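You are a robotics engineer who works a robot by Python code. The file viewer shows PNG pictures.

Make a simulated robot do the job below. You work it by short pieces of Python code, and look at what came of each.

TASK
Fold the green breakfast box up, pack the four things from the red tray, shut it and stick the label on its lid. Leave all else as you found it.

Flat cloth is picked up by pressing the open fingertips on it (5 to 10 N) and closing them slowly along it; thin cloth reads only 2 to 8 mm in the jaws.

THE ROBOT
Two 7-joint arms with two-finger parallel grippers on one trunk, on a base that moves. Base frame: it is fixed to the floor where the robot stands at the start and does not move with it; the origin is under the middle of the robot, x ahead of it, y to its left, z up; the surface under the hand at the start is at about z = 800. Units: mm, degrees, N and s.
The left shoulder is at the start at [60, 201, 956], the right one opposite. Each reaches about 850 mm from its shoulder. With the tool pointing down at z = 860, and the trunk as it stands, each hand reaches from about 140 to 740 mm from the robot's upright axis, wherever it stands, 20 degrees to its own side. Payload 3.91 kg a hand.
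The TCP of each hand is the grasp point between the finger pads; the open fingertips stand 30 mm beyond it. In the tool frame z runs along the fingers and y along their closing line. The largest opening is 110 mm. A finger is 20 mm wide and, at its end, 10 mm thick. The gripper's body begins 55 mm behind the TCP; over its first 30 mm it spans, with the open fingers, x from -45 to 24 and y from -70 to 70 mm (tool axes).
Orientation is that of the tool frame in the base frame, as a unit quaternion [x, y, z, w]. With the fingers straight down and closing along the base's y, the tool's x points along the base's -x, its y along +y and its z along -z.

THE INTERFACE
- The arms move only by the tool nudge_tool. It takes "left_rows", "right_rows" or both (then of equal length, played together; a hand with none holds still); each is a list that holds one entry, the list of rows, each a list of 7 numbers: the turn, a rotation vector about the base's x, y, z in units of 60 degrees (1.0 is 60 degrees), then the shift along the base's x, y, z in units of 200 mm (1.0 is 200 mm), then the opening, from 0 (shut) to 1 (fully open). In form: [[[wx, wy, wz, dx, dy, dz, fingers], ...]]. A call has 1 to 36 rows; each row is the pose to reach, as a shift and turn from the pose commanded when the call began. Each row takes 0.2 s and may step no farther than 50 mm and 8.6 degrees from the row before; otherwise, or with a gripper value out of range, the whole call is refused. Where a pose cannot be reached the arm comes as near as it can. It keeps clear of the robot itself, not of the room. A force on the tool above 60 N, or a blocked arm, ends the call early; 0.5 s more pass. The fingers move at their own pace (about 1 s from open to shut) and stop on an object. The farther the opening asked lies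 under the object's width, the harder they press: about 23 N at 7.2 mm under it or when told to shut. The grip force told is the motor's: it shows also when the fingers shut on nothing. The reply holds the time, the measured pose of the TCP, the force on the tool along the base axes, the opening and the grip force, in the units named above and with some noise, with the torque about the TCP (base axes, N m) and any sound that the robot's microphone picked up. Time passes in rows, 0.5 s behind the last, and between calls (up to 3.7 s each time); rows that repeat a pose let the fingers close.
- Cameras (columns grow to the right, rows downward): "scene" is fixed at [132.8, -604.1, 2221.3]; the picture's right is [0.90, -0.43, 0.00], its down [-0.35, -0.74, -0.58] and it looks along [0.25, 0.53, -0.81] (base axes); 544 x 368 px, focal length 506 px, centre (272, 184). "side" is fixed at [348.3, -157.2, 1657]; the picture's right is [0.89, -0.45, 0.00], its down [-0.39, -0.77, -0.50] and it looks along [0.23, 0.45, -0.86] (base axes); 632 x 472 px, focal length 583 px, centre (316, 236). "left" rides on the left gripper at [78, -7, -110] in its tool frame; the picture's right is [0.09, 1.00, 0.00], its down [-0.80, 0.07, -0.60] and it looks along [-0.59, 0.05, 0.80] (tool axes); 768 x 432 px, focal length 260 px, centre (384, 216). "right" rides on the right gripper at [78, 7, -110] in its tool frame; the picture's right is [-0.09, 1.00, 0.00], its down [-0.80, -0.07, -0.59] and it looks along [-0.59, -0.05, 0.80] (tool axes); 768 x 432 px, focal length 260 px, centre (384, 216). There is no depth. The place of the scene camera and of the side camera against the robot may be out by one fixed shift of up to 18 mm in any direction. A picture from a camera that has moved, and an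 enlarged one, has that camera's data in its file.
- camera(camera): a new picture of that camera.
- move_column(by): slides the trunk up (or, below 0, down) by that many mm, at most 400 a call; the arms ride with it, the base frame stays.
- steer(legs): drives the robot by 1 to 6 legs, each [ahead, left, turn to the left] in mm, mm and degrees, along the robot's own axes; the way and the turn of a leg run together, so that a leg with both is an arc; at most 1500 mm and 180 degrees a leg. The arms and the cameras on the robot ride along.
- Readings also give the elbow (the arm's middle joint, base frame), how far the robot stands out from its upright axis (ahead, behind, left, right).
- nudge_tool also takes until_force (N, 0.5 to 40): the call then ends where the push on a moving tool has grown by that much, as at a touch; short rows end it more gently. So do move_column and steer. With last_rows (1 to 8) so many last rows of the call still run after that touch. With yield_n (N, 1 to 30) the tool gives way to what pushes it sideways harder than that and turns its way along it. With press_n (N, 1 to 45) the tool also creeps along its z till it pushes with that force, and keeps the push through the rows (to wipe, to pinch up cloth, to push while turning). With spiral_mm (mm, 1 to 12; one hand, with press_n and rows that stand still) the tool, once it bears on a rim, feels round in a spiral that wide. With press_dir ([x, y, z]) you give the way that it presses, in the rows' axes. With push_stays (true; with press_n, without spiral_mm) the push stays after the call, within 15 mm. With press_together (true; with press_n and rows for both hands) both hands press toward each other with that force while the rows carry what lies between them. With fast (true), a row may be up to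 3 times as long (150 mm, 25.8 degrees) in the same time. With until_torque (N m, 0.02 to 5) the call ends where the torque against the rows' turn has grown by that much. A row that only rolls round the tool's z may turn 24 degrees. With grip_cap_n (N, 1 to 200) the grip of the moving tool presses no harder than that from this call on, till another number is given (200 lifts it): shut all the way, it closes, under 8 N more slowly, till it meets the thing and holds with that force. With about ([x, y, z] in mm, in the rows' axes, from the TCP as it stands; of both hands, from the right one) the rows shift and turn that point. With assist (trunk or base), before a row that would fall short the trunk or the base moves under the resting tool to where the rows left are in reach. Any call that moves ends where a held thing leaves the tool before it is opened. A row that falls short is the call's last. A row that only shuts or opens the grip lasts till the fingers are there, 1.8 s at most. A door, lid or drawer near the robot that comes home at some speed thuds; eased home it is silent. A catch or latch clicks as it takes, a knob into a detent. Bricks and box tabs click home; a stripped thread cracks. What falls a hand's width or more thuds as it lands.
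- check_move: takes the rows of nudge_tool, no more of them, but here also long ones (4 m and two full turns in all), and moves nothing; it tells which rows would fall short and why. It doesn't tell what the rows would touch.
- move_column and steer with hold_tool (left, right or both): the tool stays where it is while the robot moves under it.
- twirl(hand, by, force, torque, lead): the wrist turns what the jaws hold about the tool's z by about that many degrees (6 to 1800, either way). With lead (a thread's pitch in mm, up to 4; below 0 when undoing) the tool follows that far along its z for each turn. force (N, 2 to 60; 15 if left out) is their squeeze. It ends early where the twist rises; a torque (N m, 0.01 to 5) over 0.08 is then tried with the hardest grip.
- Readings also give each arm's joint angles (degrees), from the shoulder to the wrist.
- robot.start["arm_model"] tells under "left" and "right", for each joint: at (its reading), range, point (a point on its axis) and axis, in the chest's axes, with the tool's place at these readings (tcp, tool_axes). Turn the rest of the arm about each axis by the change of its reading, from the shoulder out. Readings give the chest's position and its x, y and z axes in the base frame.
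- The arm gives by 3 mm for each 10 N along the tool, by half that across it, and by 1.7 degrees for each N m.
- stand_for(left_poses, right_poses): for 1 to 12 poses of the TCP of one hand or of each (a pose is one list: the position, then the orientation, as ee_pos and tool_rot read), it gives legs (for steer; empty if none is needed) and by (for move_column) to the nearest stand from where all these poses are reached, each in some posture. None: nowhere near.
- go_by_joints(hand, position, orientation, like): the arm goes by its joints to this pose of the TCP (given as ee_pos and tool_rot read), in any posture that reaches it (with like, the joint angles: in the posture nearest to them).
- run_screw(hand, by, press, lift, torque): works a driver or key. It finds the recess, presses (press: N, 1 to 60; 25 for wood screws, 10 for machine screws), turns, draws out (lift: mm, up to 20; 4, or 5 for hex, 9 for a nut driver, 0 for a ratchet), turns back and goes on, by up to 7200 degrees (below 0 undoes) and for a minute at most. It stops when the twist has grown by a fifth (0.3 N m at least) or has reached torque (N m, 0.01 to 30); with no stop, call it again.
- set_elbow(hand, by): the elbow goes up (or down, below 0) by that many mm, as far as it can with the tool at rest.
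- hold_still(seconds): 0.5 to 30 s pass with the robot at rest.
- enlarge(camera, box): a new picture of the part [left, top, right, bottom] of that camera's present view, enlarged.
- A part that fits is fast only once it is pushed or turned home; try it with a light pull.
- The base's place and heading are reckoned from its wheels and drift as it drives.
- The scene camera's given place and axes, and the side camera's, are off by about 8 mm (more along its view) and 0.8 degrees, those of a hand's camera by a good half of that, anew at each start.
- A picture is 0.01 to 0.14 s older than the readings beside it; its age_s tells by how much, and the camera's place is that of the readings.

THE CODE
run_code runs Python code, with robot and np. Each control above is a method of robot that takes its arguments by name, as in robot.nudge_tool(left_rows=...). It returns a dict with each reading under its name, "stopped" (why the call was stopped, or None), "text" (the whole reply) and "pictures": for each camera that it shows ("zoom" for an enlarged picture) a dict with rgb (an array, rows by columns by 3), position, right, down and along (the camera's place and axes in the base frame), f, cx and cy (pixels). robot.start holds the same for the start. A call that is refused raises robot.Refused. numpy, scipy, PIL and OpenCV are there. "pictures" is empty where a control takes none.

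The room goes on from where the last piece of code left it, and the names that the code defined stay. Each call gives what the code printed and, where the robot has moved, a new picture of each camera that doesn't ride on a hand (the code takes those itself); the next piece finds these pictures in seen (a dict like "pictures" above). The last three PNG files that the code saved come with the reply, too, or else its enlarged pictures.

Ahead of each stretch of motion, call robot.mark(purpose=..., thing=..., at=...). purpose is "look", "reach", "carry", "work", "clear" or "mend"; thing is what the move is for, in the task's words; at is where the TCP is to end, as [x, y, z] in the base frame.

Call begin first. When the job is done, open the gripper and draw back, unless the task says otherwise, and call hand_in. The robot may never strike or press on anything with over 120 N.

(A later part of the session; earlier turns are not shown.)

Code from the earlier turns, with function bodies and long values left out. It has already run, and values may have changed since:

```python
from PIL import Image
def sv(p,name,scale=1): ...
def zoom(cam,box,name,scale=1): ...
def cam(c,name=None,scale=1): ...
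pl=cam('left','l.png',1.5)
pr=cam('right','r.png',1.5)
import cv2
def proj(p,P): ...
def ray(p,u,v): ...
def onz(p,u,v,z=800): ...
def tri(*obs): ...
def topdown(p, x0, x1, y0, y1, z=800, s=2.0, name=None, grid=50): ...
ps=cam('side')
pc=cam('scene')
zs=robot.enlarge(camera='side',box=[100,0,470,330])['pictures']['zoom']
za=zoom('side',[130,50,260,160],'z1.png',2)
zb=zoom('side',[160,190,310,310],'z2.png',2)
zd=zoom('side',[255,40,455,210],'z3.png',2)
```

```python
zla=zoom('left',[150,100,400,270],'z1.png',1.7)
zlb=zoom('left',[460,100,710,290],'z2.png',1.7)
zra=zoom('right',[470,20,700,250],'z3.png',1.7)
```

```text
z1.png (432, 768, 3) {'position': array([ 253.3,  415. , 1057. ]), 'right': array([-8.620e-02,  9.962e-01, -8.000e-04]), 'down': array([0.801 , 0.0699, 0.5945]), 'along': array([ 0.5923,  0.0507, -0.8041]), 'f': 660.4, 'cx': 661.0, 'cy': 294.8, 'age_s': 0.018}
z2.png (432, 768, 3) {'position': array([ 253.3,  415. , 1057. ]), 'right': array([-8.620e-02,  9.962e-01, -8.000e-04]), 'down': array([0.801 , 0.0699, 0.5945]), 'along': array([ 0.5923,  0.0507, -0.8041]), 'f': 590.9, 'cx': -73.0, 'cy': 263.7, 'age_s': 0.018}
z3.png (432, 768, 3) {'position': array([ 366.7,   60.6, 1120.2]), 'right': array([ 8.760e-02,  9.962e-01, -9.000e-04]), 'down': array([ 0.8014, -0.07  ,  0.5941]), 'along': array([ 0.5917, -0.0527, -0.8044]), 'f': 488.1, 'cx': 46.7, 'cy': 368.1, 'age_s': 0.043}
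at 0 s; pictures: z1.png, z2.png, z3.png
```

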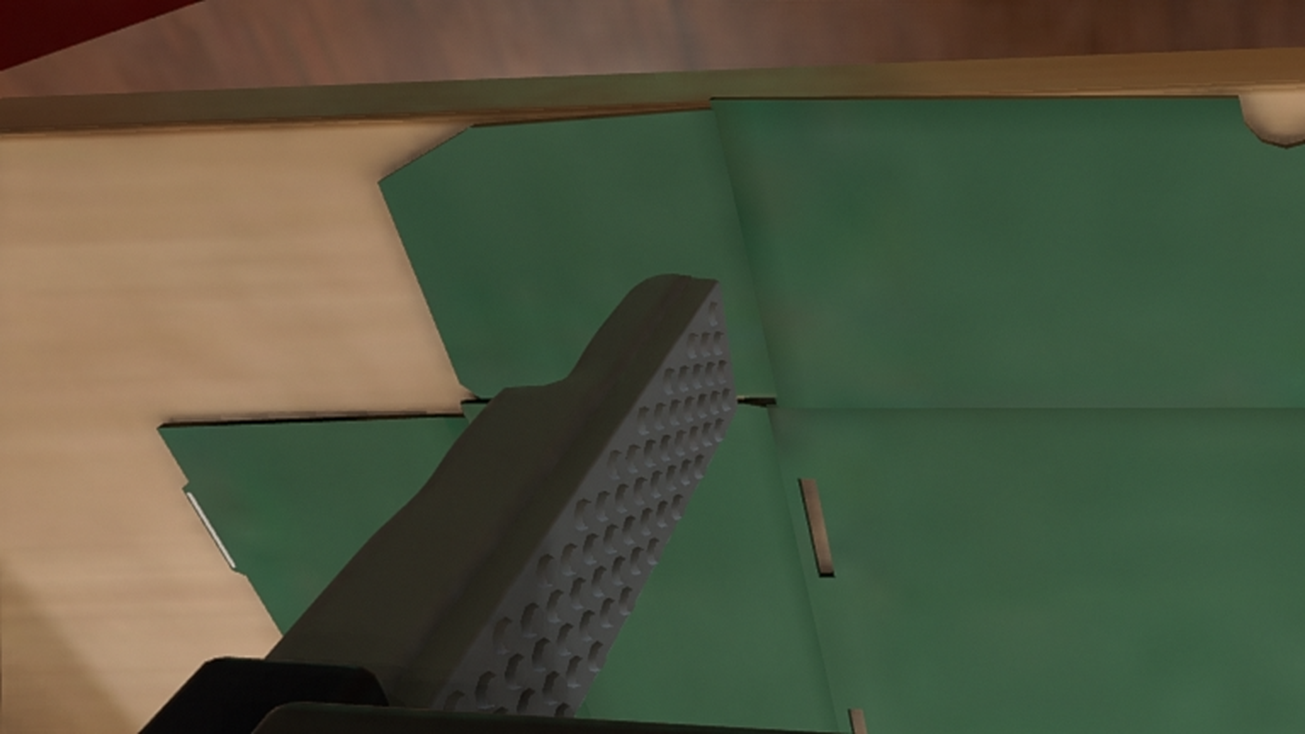

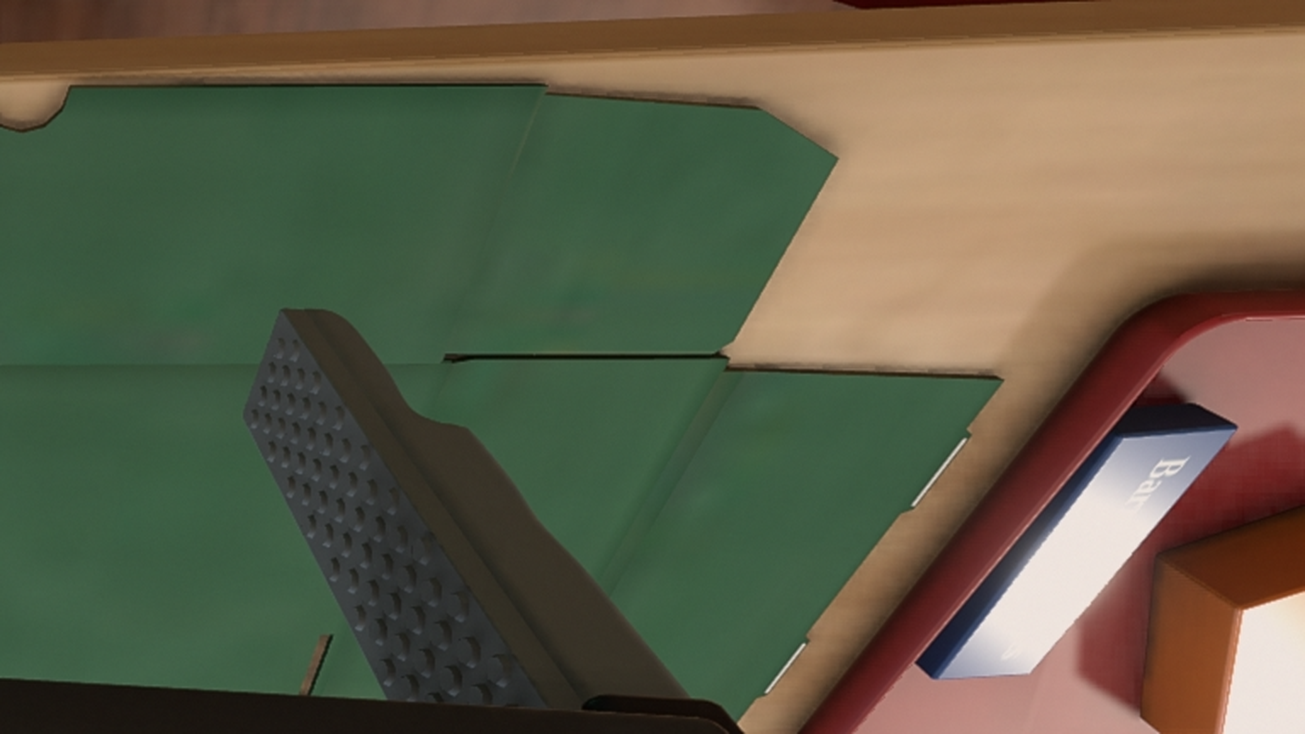

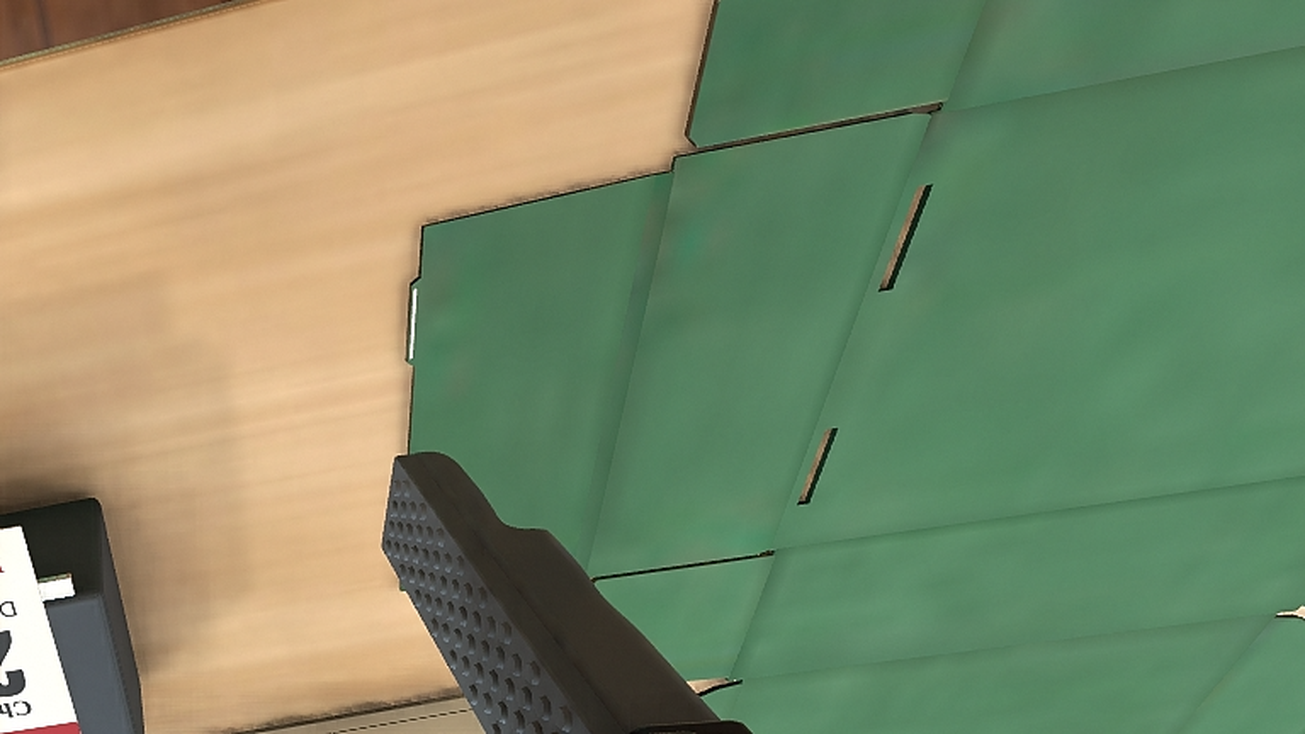

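```python
from scipy.spatial.transform import Rotation as Rot
from scipy.optimize import least_squares
O={}
def add(p,s,camn,**pts):
    for k,(u,v) in pts.items(): O.setdefault(k,[]).append((camn,p,u/s,v/s))
add(za,2,'side',LiB=(737,110),LiF=(131,360),LoB=(919,313),LbsBO=(995,582),LbsBI=(1004,594),LbsFO=(856,645),LbsFI=(866,657),LfsBO=(635,742),LfsFO=(490,807),LfsFI=(499,820),LbeA=(1145,223),LbeB=(1243,269))
add(zb,2,'side',RfsFI=(662,395),RfsFO=(672,409),RfsBI=(805,321),RfsBO=(815,336),RbsFI=(1020,211),RbsFO=(1030,225),RbsBI=(1158,142),RbsBO=(1168,156),FR=(252,631),RfeA=(391,821),RfeB=(499,887),RfeC=(729,765),RoF=(760,762))
add(zd,2,'side',LdA=(316,139),LdB=(456,79),LidL=(626,160),LidR=(1008,586),BkL=(225,320),BkR=(611,813),RdA=(906,847))
add(zla,1.7,'left',RfsFO=(799,480),RfsFI=(815,479),RfsBO=(819,577),RfsBI=(835,576),FR=(711,100),RfeA=(472,128),RfeB=(379,182),RfeC=(460,385),RiF=(159,428),RoF=(461,404),RbsFO=(849,710),RbsFI=(863,709))
add(zlb,1.7,'left',FL=(545,86),LfeA=(762,109),LfeB=(838,158),LiF=(1003,380),LbsFI=(322,634),LbsFO=(333,634))
add(zra,1.7,'right',RfsFO=(920,186),RfsFI=(932,184),RfsBO=(879,293),RfsBI=(892,290),RbsFO=(828,430),RbsFI=(838,428),RbsBO=(798,505),RbsBI=(808,503),RiF=(424,227),RoF=(676,158),RfeC=(690,134),BkR=(741,681))
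for k,v in O.items():
    if len(v)>1:
        X,e=tri(*[o[1:] for o in v]); print(k,[o[0] for o in v],X.round(1),e)
print()
for k,v in O.items():
    print(k,[(o[0],onz(*o[1:],z=802).round(1)[:2].tolist()) for o in v])
zc1=zoom('scene',[175,95,275,175],'z1.png',2.2)
zc2=zoom('scene',[255,90,360,180],'z2.png',2.2)
zc3=zoom('scene',[195,150,315,230],'z3.png',2.2)
```

```text
LiF ['side', 'left'] [402.8 787.7 773.2] [array([-20. , -17.8]), array([-31.6,  -0.1])]
LbsFO ['side', 'left'] [528.6 614.1 779.6] [array([ -3.6, -12.9]), array([-8.2, -5.5])]
LbsFI ['side', 'left'] [529.5 610.2 779.1] [array([ -3.5, -13. ]), array([-8.1, -5.6])]
RfsFI ['side', 'left', 'right'] [445.8 344.1 798.6] [array([-20.6,   0.3]), array([0.9, 4. ]), array([-15. ,  12.1])]
RfsFO ['side', 'left', 'right'] [446.1 339.7 799.1] [array([-21.1,   0.2]), array([0.9, 3.9]), array([-15.2,  12.4])]
RfsBI ['side', 'left', 'right'] [481.3 347.5 798.4] [array([-19.8,  -0.5]), array([1.2, 2.9]), array([-14.1,  10.4])]
RfsBO ['side', 'left', 'right'] [481.7 342.8 798.8] [array([-19.6,  -0.6]), array([1.3, 2.9]), array([-13.9,  10.2])]
RbsFI ['side', 'left', 'right'] [536.4 352.8 798.3] [array([-17.7,  -3.1]), array([ 0.6, -0.6]), array([-11.8,   9. ])]
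RbsFO ['side', 'left', 'right'] [536.7 348.3 798.9] [array([-18. ,  -3.3]), array([ 0.6, -0.6]), array([-12.,   9.])]
RbsBI ['side', 'right'] [575.7 363.1 787.9] [array([-16.5,  -6.8]), array([-12.2,   5.7])]
RbsBO ['side', 'right'] [576.  358.5 788.3] [array([-16.5,  -7.1]), array([-12.3,   5.6])]
FR ['side', 'left'] [348.5 327.7 791.1] [array([-11.8,  11.9]), array([ 6.9, 17.4])]
RfeA ['side', 'left'] [358.6 272.  794.5] [array([-12. ,  11.7]), array([ 8.1, 16.8])]
RfeB ['side', 'left'] [373.  247.4 796.2] [array([-11.5,  11.8]), array([ 8.3, 15.7])]
RfeC ['side', 'left', 'right'] [422.4 254.5 801.5] [array([-22.8,   3.1]), array([3.4, 6.9]), array([-12.3,  12.4])]
RoF ['side', 'left', 'right'] [428.9 252.7 800.6] [array([-21.7,   2.6]), array([3.5, 6.6]), array([-11.9,  11.2])]
BkR ['side', 'right'] [674.6 364.2 793.6] [array([-13.2,  -8.4]), array([-13.9,   3.3])]
RiF ['left', 'right'] [436.3 174.1 806.4] [array([0.4, 0.5]), array([-0.1, -0.5])]

LiB [('side', [560.3, 754.1])]
LiF [('side', [405.7, 742.0]), ('left', [386.4, 766.0])]
LoB [('side', [573.7, 673.3])]
LbsBO [('side', [557.3, 589.7])]
LbsBI [('side', [557.7, 585.5])]
LbsFO [('side', [522.6, 586.7]), ('left', [510.7, 604.8])]
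LbsFI [('side', [523.2, 582.5]), ('left', [511.1, 600.8])]
LfsBO [('side', [468.8, 582.9])]
LfsFO [('side', [434.1, 580.1])]
LfsFI [('side', [434.6, 575.8])]
LbeA [('side', [632.2, 675.9])]
LbeB [('side', [646.7, 652.0])]
RfsFI [('side', [453.3, 338.2]), ('left', [440.9, 344.8]), ('right', [439.1, 346.6])]
RfsFO [('side', [453.9, 334.1]), ('left', [441.7, 340.3]), ('right', [439.3, 342.8])]
RfsBI [('side', [488.2, 341.2]), ('left', [476.1, 348.0]), ('right', [474.2, 350.1])]
RfsBO [('side', [488.6, 336.8]), ('left', [476.9, 343.2]), ('right', [474.9, 345.8])]
RbsFI [('side', [541.8, 345.6]), ('left', [532.8, 353.4]), ('right', [528.3, 354.6])]
RbsFO [('side', [542.2, 341.3]), ('left', [533.7, 348.8]), ('right', [528.8, 350.9])]
RbsBI [('side', [576.9, 348.1]), ('right', [562.7, 357.2])]
RbsBO [('side', [577.2, 343.7]), ('right', [563.3, 353.3])]
FR [('side', [354.7, 324.6]), ('left', [338.1, 329.6])]
RfeA [('side', [364.7, 271.0]), ('left', [349.1, 274.7])]
RfeB [('side', [378.9, 247.4]), ('left', [363.9, 249.8])]
RfeC [('side', [431.2, 251.3]), ('left', [418.5, 254.2]), ('right', [416.5, 259.1])]
RoF [('side', [437.1, 249.1]), ('left', [424.4, 253.0]), ('right', [423.3, 256.8])]
LdA [('side', [723.8, 664.1])]
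LdB [('side', [784.1, 668.6])]
LidL [('side', [820.5, 603.0])]
LidR [('side', [839.2, 370.7])]
BkL [('side', [655.7, 598.2])]
BkR [('side', [675.8, 349.5]), ('right', [663.8, 366.9])]
RdA [('side', [753.5, 295.2])]
RiF [('left', [439.3, 169.8]), ('right', [437.6, 175.8])]
FL [('left', [314.9, 587.4])]
LfeA [('left', [315.6, 644.7])]
LfeB [('left', [326.0, 672.1])]
z1.png (368, 544, 3) {'position': array([ 132.8, -604.1, 2221.3]), 'right': array([ 0.9044, -0.4267,  0.    ]), 'down': array([-0.3473, -0.7362, -0.5808]), 'along': array([ 0.2478,  0.5253, -0.8141]), 'f': 2325.5, 'cx': 488.2, 'cy': 409.4, 'age_s': 0.09}
z2.png (368, 544, 3) {'position': array([ 132.8, -604.1, 2221.3]), 'right': array([ 0.9044, -0.4267,  0.    ]), 'down': array([-0.3473, -0.7362, -0.5808]), 'along': array([ 0.2478,  0.5253, -0.8141]), 'f': 2067.1, 'cx': 126.8, 'cy': 384.4, 'age_s': 0.09}
z3.png (368, 544, 3) {'position': array([ 132.8, -604.1, 2221.3]), 'right': array([ 0.9044, -0.4267,  0.    ]), 'down': array([-0.3473, -0.7362, -0.5808]), 'along': array([ 0.2478,  0.5253, -0.8141]), 'f': 2291.8, 'cx': 349.1, 'cy': 156.8, 'age_s': 0.09}
at 0 s; pictures: z1.png, z2.png, z3.png
```

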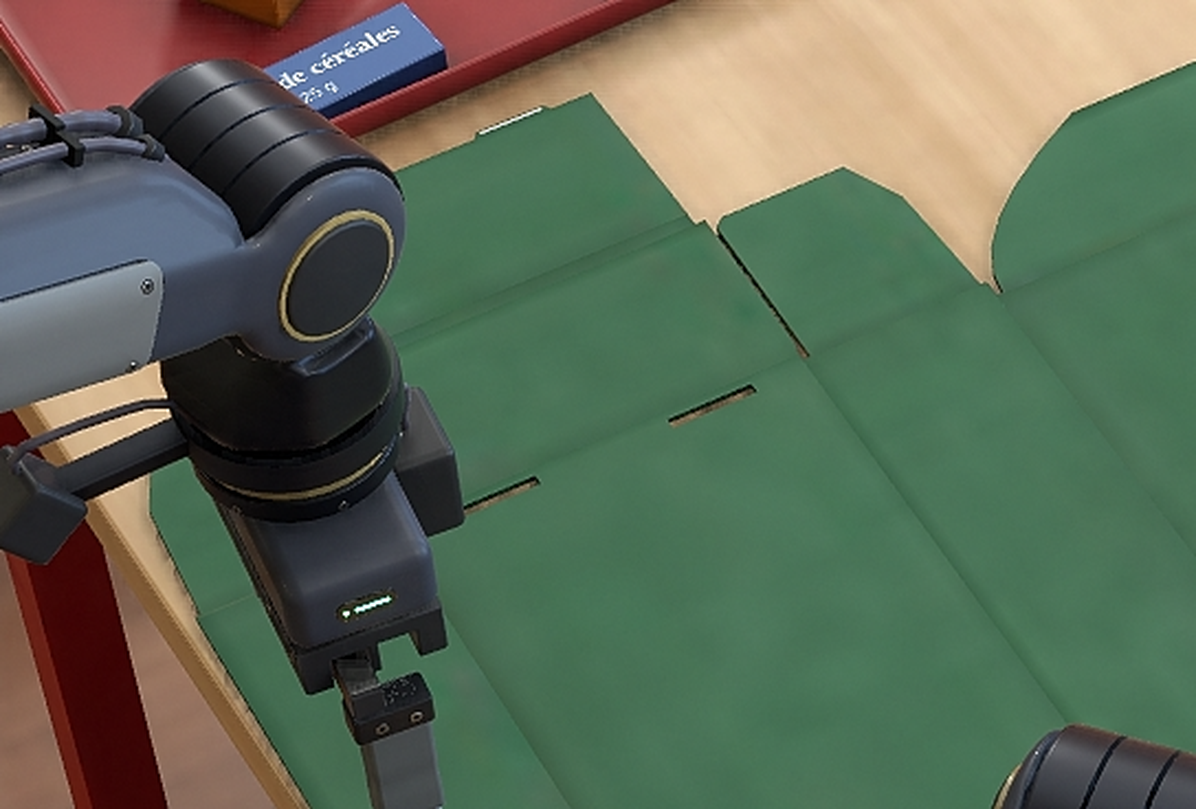

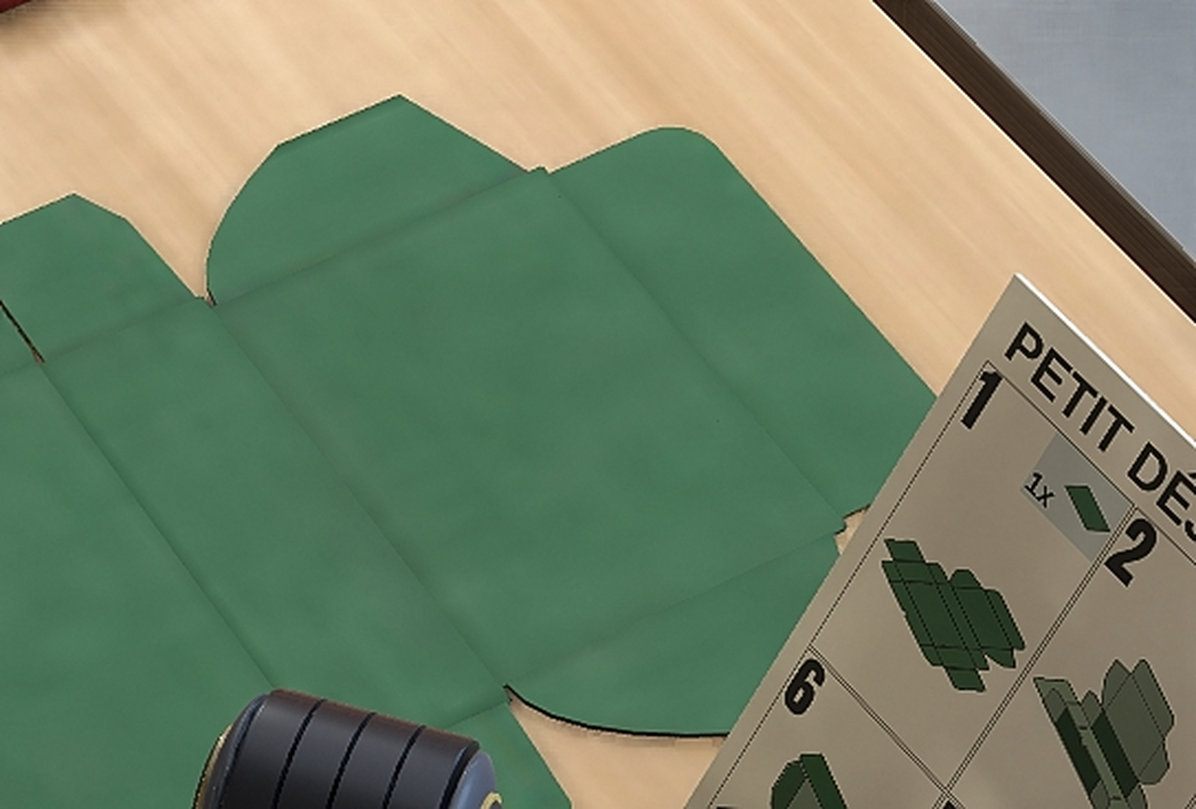

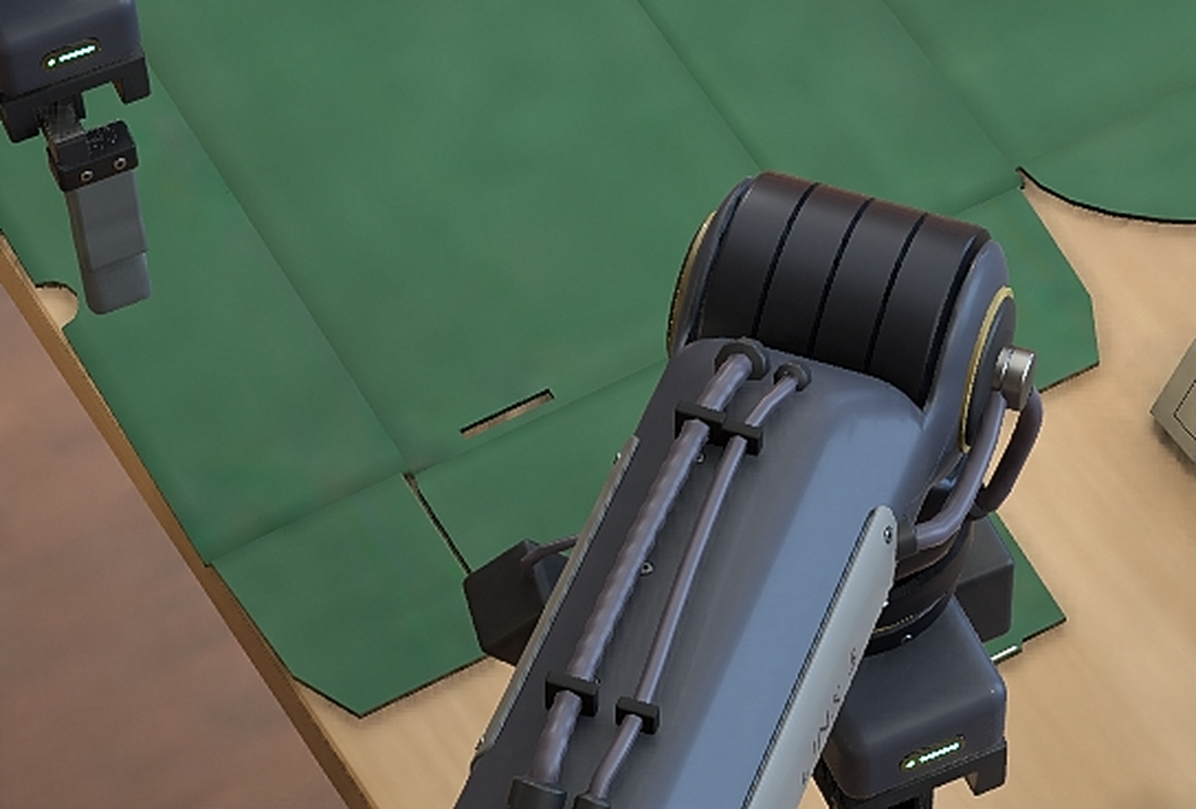

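```python
add(zc1,2.2,'scene',LiB=(591,94),LoB=(706,221),LbeA=(843,167),LbeB=(903,195),LbsBO=(752,385),LbsBI=(758,393),LbsFO=(668,420),LbsFI=(674,428),LfsBO=(535,477),FL=(197,617),LfeA=(150,513))
add(zc2,2.2,'scene',LdA=(278,146),LdB=(400,95),LidL=(544,167),BkL=(200,296),BkR=(511,704))
add(zc3,2.2,'scene',RfsFI=(459,431),RfsFO=(466,439),RfsBI=(548,390),RfsBO=(555,399),FR=(206,566),RfeA=(294,678),RfeB=(360,715),RiB=(1066,620),RbeB=(1091,295),RbeA=(1098,364))
cams=['side','scene','left','right']
keys=[k for k,v in O.items()]
def corr(p,c):
    q=dict(p); R=Rot.from_rotvec(np.radians(c[3:6]))
    q['position']=np.asarray(p['position'])+c[:3]
    for a in ('right','down','along'): q[a]=R.apply(np.asarray(p[a]))
    return q
def BA(flat):
    x0=np.concatenate([np.zeros(24),[802]]+[onz(*O[k][0][1:],z=802) for k in keys])
    def res(x):
        C={c:x[6*i:6*i+6] for i,c in enumerate(cams)}; r=[]
        for c in cams:
            r+=list(C[c][:3]/(12 if c in('side','scene') else 3))+list(C[c][3:]/(0.6 if c in('side','scene') else 0.35))
        r.append((x[24]-802)/3)
        for i,k in enumerate(keys):
            X=x[25+3*i:28+3*i]
            for c,p,u,v in O[k]: r+=list((proj(corr(p,C[c]),X)-[u,v])/0.7)
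            r.append((X[2]-x[24])/(0.1 if (k[2:3]=='s' or flat) else 5))
        return np.array(r)
    s=least_squares(res,x0); return s
for flat in (False,True):
    s=BA(flat); print('cost',s.cost,'z',s.x[24]); print(s.x[:24].reshape(4,6).round(2))
    PT={k:s.x[25+3*i:28+3*i] for i,k in enumerate(keys)}
    print({k:(PT[k].round(1).tolist(),len(O[k])) for k in keys})
CC={c:s.x[6*i:6*i+6] for i,c in enumerate(cams)}
zt=zoom('scene',[155,50,265,125],'z1.png',2.2)
zt2=zoom('side',[90,0,280,90],'z2.png',2)
zl=zoom('side',[355,305,500,440],'z3.png',2)
```

```text
cost 49.35783563426058 z 804.7786353992994
[[-1.56e+01  3.60e+00  3.83e+00  1.20e-01 -2.40e-01  6.40e-01]
 [-9.52e+00 -2.11e+00 -4.20e-01  6.50e-01 -3.00e-02  6.60e-01]
 [ 2.04e+00  9.40e-01 -6.21e+00 -2.60e-01  1.00e-02 -1.50e-01]
 [-4.70e-01 -1.03e+00  3.21e+00  8.00e-02  3.70e-01  4.00e-02]]
{'LiB': ([539.0, 766.0, 804.5], 2), 'LiF': ([383.9, 751.6, 804.4], 2), 'LoB': ([553.1, 683.3, 806.2], 2), 'LbsBO': ([537.8, 600.3, 804.8], 2), 'LbsBI': ([538.3, 596.0, 804.8], 2), 'LbsFO': ([503.0, 596.8, 804.8], 3), 'LbsFI': ([503.6, 592.7, 804.8], 3), 'LfsBO': ([448.9, 592.1, 804.8], 2), 'LfsFO': ([414.1, 588.9, 804.8], 1), 'LfsFI': ([414.7, 584.6, 804.8], 1), 'LbeA': ([612.5, 689.3, 803.8], 2), 'LbeB': ([627.6, 666.4, 802.9], 2), 'RfsFI': ([436.2, 346.4, 804.8], 4), 'RfsFO': ([436.8, 342.3, 804.8], 4), 'RfsBI': ([471.0, 349.5, 804.8], 4), 'RfsBO': ([471.5, 345.1, 804.8], 4), 'RbsFI': ([525.1, 354.5, 804.8], 3), 'RbsFO': ([525.6, 350.3, 804.8], 3), 'RbsBI': ([560.1, 357.3, 804.8], 2), 'RbsBO': ([560.5, 353.1, 804.8], 2), 'FR': ([337.4, 331.7, 803.8], 3), 'RfeA': ([348.1, 278.1, 803.4], 3), 'RfeB': ([362.3, 254.3, 804.3], 3), 'RfeC': ([414.5, 258.8, 804.8], 3), 'RoF': ([421.0, 257.0, 803.9], 3), 'LdA': ([704.0, 677.3, 805.2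], 2), 'LdB': ([765.4, 683.6, 804.4], 2), 'LidL': ([803.0, 618.3, 804.1], 2), 'LidR': ([823.7, 384.1, 804.8], 1), 'BkL': ([636.9, 610.9, 804.4], 2), 'BkR': ([657.7, 359.7, 808.2], 3), 'RdA': ([738.2, 307.1, 804.8], 1), 'RiF': ([435.5, 175.8, 803.8], 2), 'FL': ([315.0, 580.6, 804.9], 2), 'LfeA': ([315.5, 634.9, 805.2], 2), 'LfeB': ([325.7, 661.6, 804.8], 1), 'RiB': ([590.7, 190.3, 804.8], 1), 'RbeB': ([659.3, 307.8, 804.8], 1), 'RbeA': ([648.1, 280.2, 804.8], 1)}
cost 56.512162970385994 z 804.4709420621317
[[-13.36   3.29   4.71   0.09  -0.     0.63]
 [ -5.05  -2.17   1.56   0.62   0.21   0.65]
 [  1.91   0.57  -5.27  -0.29   0.28  -0.15]
 [ -0.76  -0.64   2.41   0.07   0.54  -0.02]]
{'LiB': ([537.8, 765.0, 804.5], 2), 'LiF': ([382.7, 751.1, 804.5], 2), 'LoB': ([552.3, 683.9, 804.5], 2), 'LbsBO': ([536.6, 599.6, 804.5], 2), 'LbsBI': ([537.1, 595.3, 804.5], 2), 'LbsFO': ([501.8, 596.2, 804.5], 3), 'LbsFI': ([502.4, 592.1, 804.5], 3), 'LfsBO': ([447.8, 591.8, 804.5], 2), 'LfsFO': ([413.0, 588.7, 804.5], 1), 'LfsFI': ([413.5, 584.4, 804.5], 1), 'LbeA': ([610.9, 687.3, 804.5], 2), 'LbeB': ([625.7, 663.6, 804.5], 2), 'RfsFI': ([435.1, 345.9, 804.5], 4), 'RfsFO': ([435.6, 341.8, 804.5], 4), 'RfsBI': ([469.8, 349.0, 804.5], 4), 'RfsBO': ([470.4, 344.5, 804.5], 4), 'RbsFI': ([523.9, 353.9, 804.5], 3), 'RbsFO': ([524.4, 349.7, 804.5], 3), 'RbsBI': ([558.8, 356.6, 804.5], 2), 'RbsBO': ([559.2, 352.4, 804.5], 2), 'FR': ([336.1, 331.1, 804.5], 3), 'RfeA': ([346.8, 277.5, 804.4], 3), 'RfeB': ([361.1, 253.7, 804.5], 3), 'RfeC': ([413.4, 258.3, 804.5], 3), 'RoF': ([419.7, 256.4, 804.4], 3), 'LdA': ([702.7, 676.3, 804.5], 2), 'LdB': ([763.6, 681.6, 804.5], 2), 'LidL': ([800.9, 616.0, 804.5], 2), 'LidR': ([821.9, 382.7, 804.5], 1), 'BkL': ([635.5, 609.6, 804.5], 2), 'BkR': ([657.8, 361.0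, 804.5], 3), 'RdA': ([736.6, 306.0, 804.5], 1), 'RiF': ([434.0, 175.5, 804.5], 2), 'FL': ([313.9, 580.7, 804.5], 2), 'LfeA': ([314.6, 635.4, 804.5], 2), 'LfeB': ([324.6, 661.8, 804.5], 1), 'RiB': ([589.5, 189.6, 804.5], 1), 'RbeB': ([657.9, 306.8, 804.5], 1), 'RbeA': ([646.7, 279.2, 804.5], 1)}
z1.png (368, 544, 3) {'position': array([ 132.8, -604.1, 2221.3]), 'right': array([ 0.9044, -0.4267,  0.    ]), 'down': array([-0.3473, -0.7362, -0.5808]), 'along': array([ 0.2478,  0.5253, -0.8141]), 'f': 2480.5, 'cx': 576.2, 'cy': 657.5, 'age_s': 0.09}
z2.png (472, 632, 3) {'position': array([ 348.3, -157.2, 1657. ]), 'right': array([ 0.8918, -0.4524,  0.    ]), 'down': array([-0.391 , -0.7708, -0.503 ]), 'along': array([ 0.2275,  0.4486, -0.8643]), 'f': 1939.1, 'cx': 751.7, 'cy': 785.0, 'age_s': 0.127}
z3.png (472, 632, 3) {'position': array([ 348.3, -157.2, 1657. ]), 'right': array([ 0.8918, -0.4524,  0.    ]), 'down': array([-0.391 , -0.7708, -0.503 ]), 'along': array([ 0.2275,  0.4486, -0.8643]), 'f': 2038.2, 'cx': -73.8, 'cy': -241.2, 'age_s': 0.127}
at 0 s; pictures: z1.png, z2.png, z3.png
```

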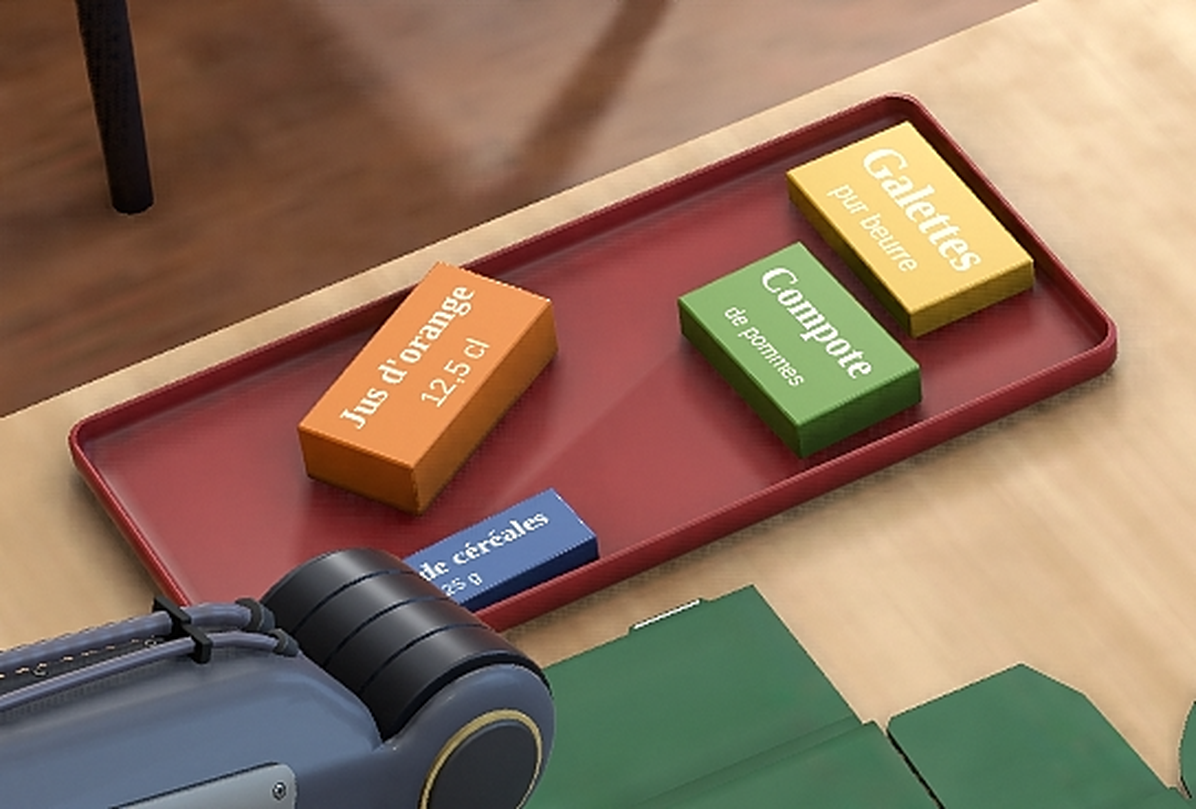

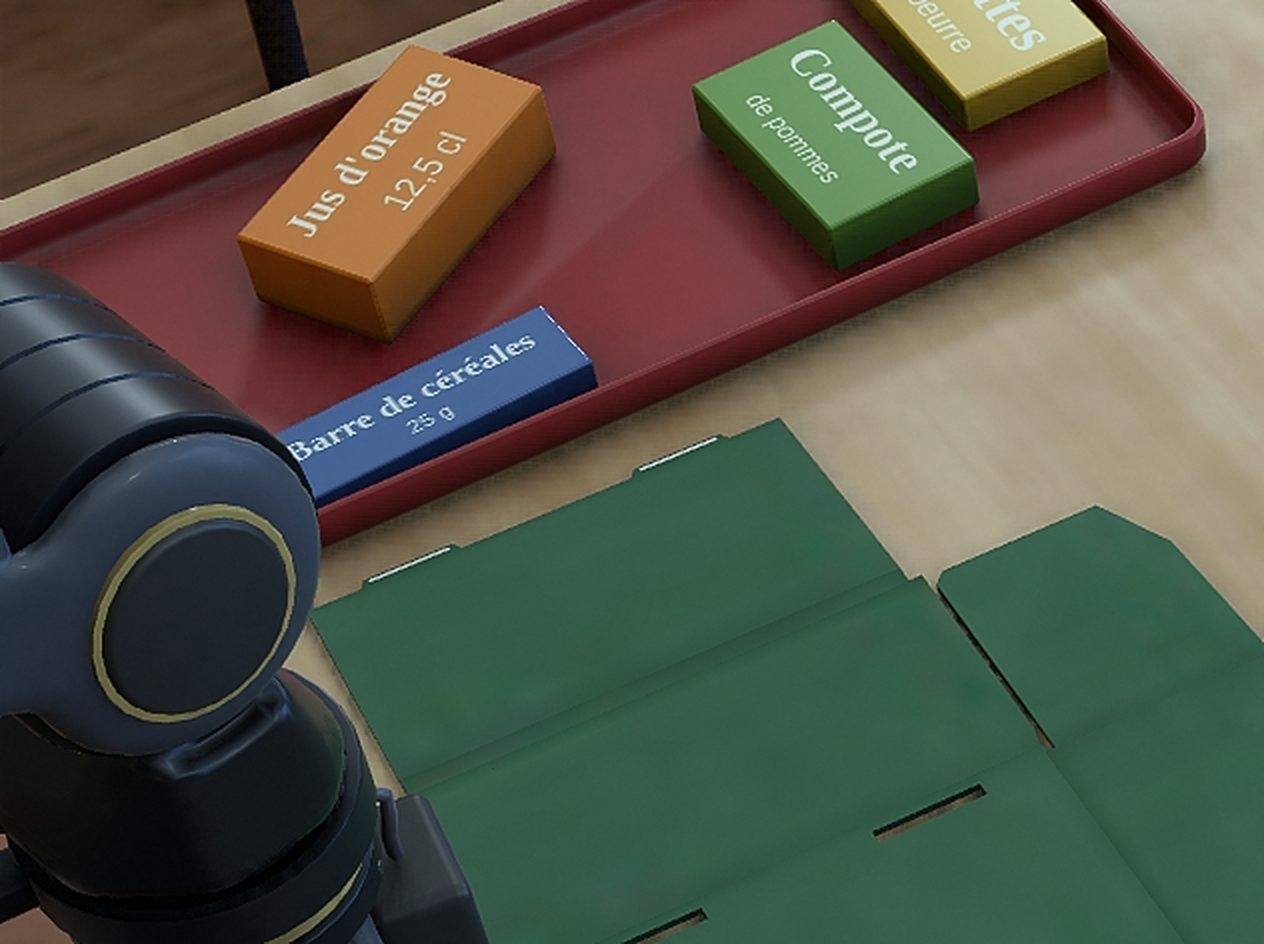

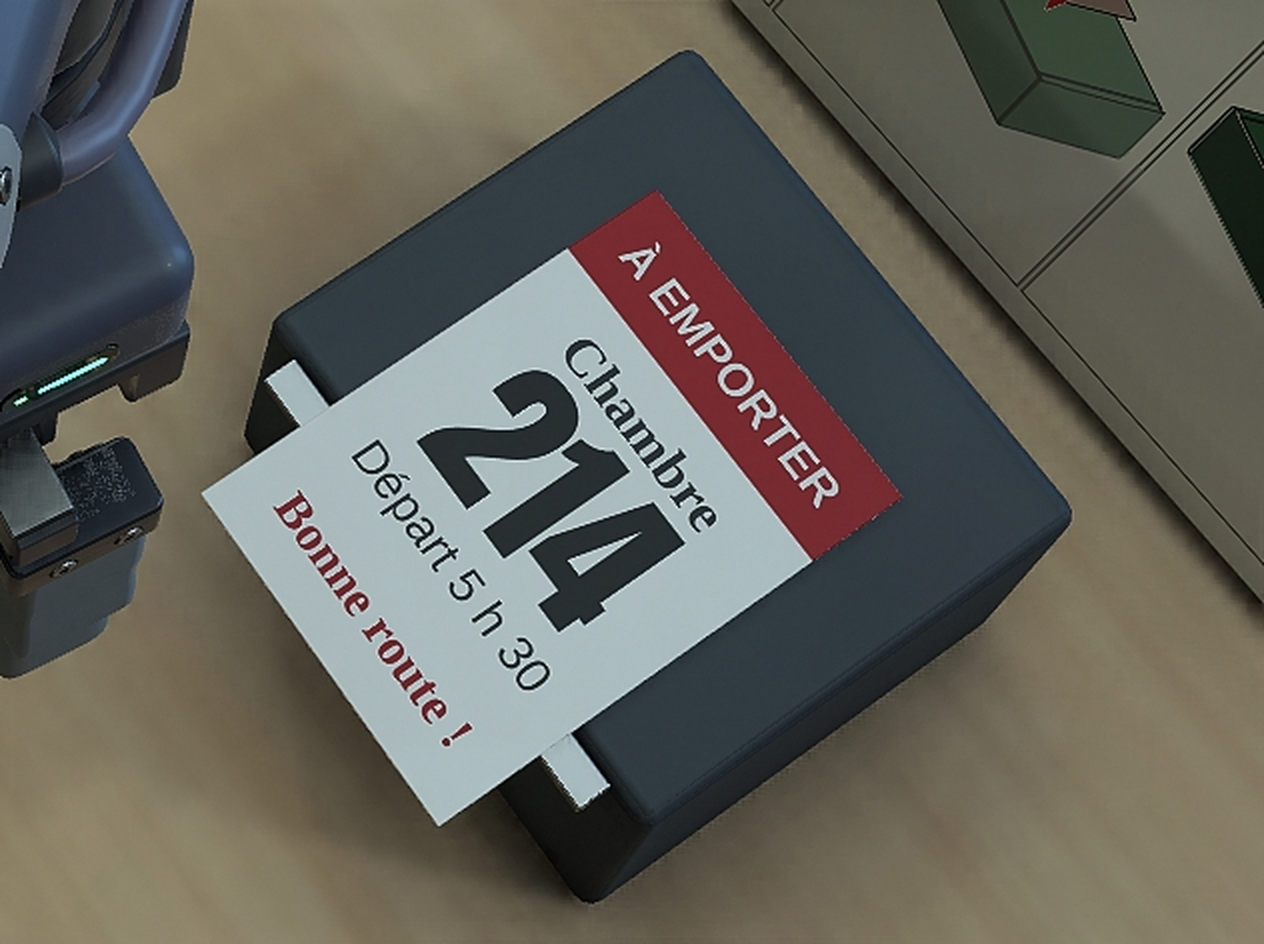

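```python
Lc=np.mean([PT[k] for k in('LbsBO','LbsBI','LfsFO','LfsFI')],0); Rc=np.mean([PT[k] for k in('RbsBO','RbsBI','RfsFO','RfsFI')],0)
c0=(Lc+Rc)/2; vv=(Lc-Rc); vv/=np.linalg.norm(vv); uu=np.array([vv[1],-vv[0],0]); print(c0,np.degrees(np.arctan2(uu[1],uu[0])))
def toB(X): d=np.asarray(X)-c0; return np.array([d@uu,d@vv,d[2]])
print({k:toB(PT[k]).round(1)[:2].tolist() for k in keys})
def cz(p,camn): return corr(p,CC[camn])
def bp(p,camn,s,u,v,z=804.5): return toB(onz(cz(p,camn),u/s,v/s,z)).round(1)[:2]
for n,(p,u,v) in dict(Lcrease_back=(za,1083,538),Lstrip1=(za,903,322),Lstrip2=(za,890,306),Ltab=(za,660,131),Lcrease_f=(za,398,846),Rcorner=(zb,583,464),Rw=(zb,594,472),Re=(zb,572,468),frontcrease=(zb,302,0),backcrease=(zb,1170,0),Rstrip=(zb,778,754),lidh=(zd,244,330),lidhR=(zd,608,793),tuckL=(zd,634,166),tuckR=(zd,1003,576),tuckE=(zd,830,132),tuckE2=(zd,1130,450),dustL=(zd,610,165),dustR=(zd,996,595)).items(): print(n,bp(p,'side',2,u,v))
# things
S=cz(zt2,'side');C=cz(zt,'scene')
def t2(a,b): 
    X,e=tri((S,a[0]/2,a[1]/2),(C,b[0]/2.2,b[1]/2.2)); return X.round(1).tolist(),np.abs(e).max()
for n,a,b in [('jusA',(412,45),(441,263)),('jusB',(543,88),(551,300)),('jusC',(373,283),(413,470)),('jusD',(238,236),(299,427)),('compA',(833,20),(800,242)),('compB',(973,160),(919,365)),('compC',(833,231),(800,428)),('compD',(694,86),(678,299)),('galB',(1108,41),(1033,262)),('galC',(966,100),(910,310)),('barA',(543,307),(553,489)),('barB',(592,361),(597,536))]: print(n,t2(a,b))
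# table edge
for u,v in [(0,133),(300,122),(472,117)]: print('edge',onz(cz(zla,'left'),u/1.7,v/1.7,802.5).round(1))
for u,v in [(600,58),(900,44),(1300,26)]: print('edge',onz(cz(zlb,'left'),u/1.7,v/1.7,802.5).round(1))
print('corner',onz(cz(pr,'right'),234/1.5,143/1.5,802.5))
z=zoom('scene',[0,120,280,368],'z1.png',2.2)
```

```text
[486.1207381  470.57578683 804.47488429] 5.205470128482216
{'LiB': [78.2, 288.5], 'LiF': [-77.5, 288.8], 'LoB': [85.2, 206.4], 'LbsBO': [62.0, 123.9], 'LbsBI': [62.1, 119.6], 'LbsFO': [27.0, 123.7], 'LbsFI': [27.3, 119.6], 'LfsBO': [-27.2, 124.2], 'LfsFO': [-62.1, 124.3], 'LfsFI': [-62.0, 119.9], 'LbeA': [143.9, 204.5], 'LbeB': [156.5, 179.5], 'RfsFI': [-62.1, -119.5], 'RfsFO': [-62.0, -123.7], 'RfsBI': [-27.2, -119.6], 'RfsBO': [-27.1, -124.1], 'RbsFI': [27.0, -119.7], 'RbsFO': [27.1, -123.9], 'RbsBI': [62.0, -120.1], 'RbsBO': [62.0, -124.3], 'FR': [-162.1, -125.3], 'RfeA': [-156.3, -179.6], 'RfeB': [-144.2, -204.6], 'RfeC': [-91.7, -204.8], 'RoF': [-85.6, -207.3], 'LdA': [234.4, 185.2], 'LdB': [295.4, 185.0], 'LidL': [326.7, 116.3], 'LidR': [326.4, -118.0], 'BkL': [161.4, 124.9], 'BkR': [161.1, -124.7], 'RdA': [234.5, -186.7], 'RiF': [-78.7, -289.1], 'FL': [-161.5, 125.3], 'LfeA': [-155.9, 179.7], 'LfeB': [-143.5, 205.1], 'RiB': [77.4, -289.2], 'RbeB': [156.3, -178.6], 'RbeA': [142.6, -205.1]}
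Lcrease_back [ 85.  125.2]
Lstrip1 [ 80.6 205.9]
Lstrip2 [ 80.3 212. ]
Ltab [ 59.4 291.9]
Lcrease_f [-83.8 124.8]
Rcorner [ -84.7 -125.9]
Rw [ -83.6 -128.9]
Re [ -87.1 -125.5]
frontcrease [-84.   14.8]
backcrease [ 84.  -88.1]
Rstrip [ -81.7 -207.9]
lidh [164.5 117. ]
lidhR [ 164.6 -119. ]
tuckL [327.2 112.2]
tuckR [ 327.5 -113.7]
tuckE [398.8  88.8]
tuckE2 [398.4 -91.8]
dustL [320.  117.2]
dustR [ 320.5 -119. ]
jusA ([484.8, 941.6, 835.1], np.float64(0.2))
jusB ([517.6, 915.0, 826.0], np.float64(0.2))
jusC ([439.9, 846.7, 830.8], np.float64(0.5))
jusD ([408.8, 882.5, 833.3], np.float64(0.1))
compA ([613.8, 906.1, 825.0], np.float64(0.4))
compB ([632.8, 836.0, 814.3], np.float64(0.3))
compC ([577.9, 815.7, 822.3], np.float64(0.2))
compD ([563.0, 902.4, 819.5], np.float64(0.4))
galB ([694.9, 872.2, 812.1], np.float64(0.6))
galC ([645.3, 876.4, 803.6], np.float64(0.2))
barA ([486.0, 829.9, 816.8], np.float64(0.2))
barB ([491.2, 797.3, 819.8], np.float64(0.2))
edge [357.5 171.3 802.5]
edge [349.2 239.1 802.5]
edge [344.9 277.4 802.5]
edge [306.9 591.8 802.5]
edge [297.8 660.5 802.5]
edge [286.1 750.3 802.5]
corner [ 405.05321391 -204.2331885   802.5       ]
z1.png (368, 544, 3) {'position': array([ 132.8, -604.1, 2221.3]), 'right': array([ 0.9044, -0.4267,  0.    ]), 'down': array([-0.3473, -0.7362, -0.5808]), 'along': array([ 0.2478,  0.5253, -0.8141]), 'f': 750.1, 'cx': 403.6, 'cy': 95.0, 'age_s': 0.09}
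at 0 s; pictures: z1.png
```

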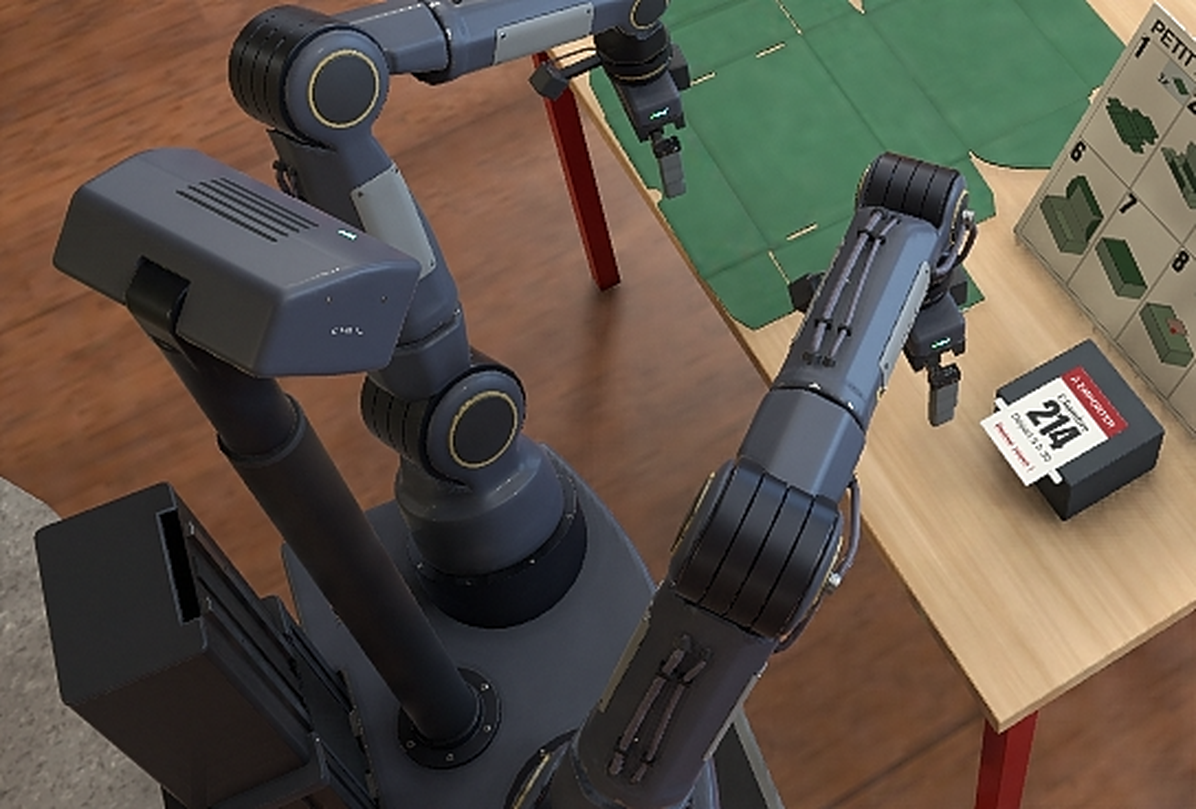

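```python
zr=zoom('right',[270,150,430,280],'z1.png',1.5)
zf=zoom('side',[495,300,632,450],'z2.png',1.6)
for u,v in [(575,470),(620,520),(655,585)]:
    print([onz(cz(z,'scene'),u/2.2,v/2.2,zz).round(0).tolist() for zz in (700,750)])
Sd=cz(ps,'side');Sc=cz(pc,'scene')
print('stand bl',onz(Sd,380,233,802.5),'br',onz(Sd,564,443,802.5),'tl',tri((Sd,483,85),(Sc,353,121)))
AM=robot.start['arm_model']
def fk(h,q,full=False):
    m=AM[h]; R=np.eye(3); t=np.zeros(3); pts=[]
    for p,a,q0,qi in zip(m['point'],m['axis'],m['at'],q):
        p=np.array(p);a=np.array(a);a=a/np.linalg.norm(a)
        pts.append(R@p+t)
        Ri=Rot.from_rotvec(a*np.radians(qi-q0)).as_matrix()
        t=R@(p-Ri@p)+t; R=R@Ri
    P=R@np.array(m['tcp'])+t; T=R@np.array(m['tool_axes']).T
    return (P,T,np.array(pts)) if full else (P,T)
def ik(h,P,T,q0,chest,head):
    Rz=Rot.from_euler('z',head,degrees=True).as_matrix()
    Pc=Rz.T@(np.array(P)-chest); Tc=Rz.T@T
    lo,hi=np.array(AM[h]['range']).T
    def r(q):
        p,t=fk(h,q); return np.concatenate([(p-Pc),Rot.from_matrix(t@Tc.T).as_rotvec()*300,(q-q0)*0.01])
    s=least_squares(r,np.clip(q0,lo+2.1,hi-2.1),bounds=(lo+2,hi-2))
    return s.x,np.linalg.norm(s.fun[:6])
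print(fk('left',AM['left']['at']))
```

```text
z1.png (432, 768, 3) {'position': array([ 366.7,   60.6, 1120.2]), 'right': array([ 8.760e-02,  9.962e-01, -9.000e-04]), 'down': array([ 0.8014, -0.07  ,  0.5941]), 'along': array([ 0.5917, -0.0527, -0.8044]), 'f': 863.6, 'cx': 497.0, 'cy': 219.3, 'age_s': 0.043}
z2.png (472, 632, 3) {'position': array([ 348.3, -157.2, 1657. ]), 'right': array([ 0.8918, -0.4524,  0.    ]), 'down': array([-0.391 , -0.7708, -0.503 ]), 'along': array([ 0.2275,  0.4486, -0.8643]), 'f': 1834.4, 'cx': -362.3, 'cy': -201.4, 'age_s': 0.127}
[[149.0, 239.0, 700.0], [148.0, 211.0, 750.0]]
[[172.0, 167.0, 700.0], [171.0, 141.0, 750.0]]
[[181.0, 86.0, 700.0], [179.0, 64.0, 750.0]]
stand bl [657.22912374 253.1137597  802.5       ] br [ 720.69422797 -162.6969243   802.5       ] tl (array([ 778.18616934,  249.2635661 , 1099.90531945]), [array([-0. ,  0.1]), array([-0.,  0.])])
(array([329.2, 419.8,  -6.5]), array([[-1.    ,  0.    ,  0.0018],
       [ 0.    ,  1.    ,  0.0011],
       [-0.0018,  0.0011, -1.    ]]))
at 0 s; pictures: z1.png, z2.png
```

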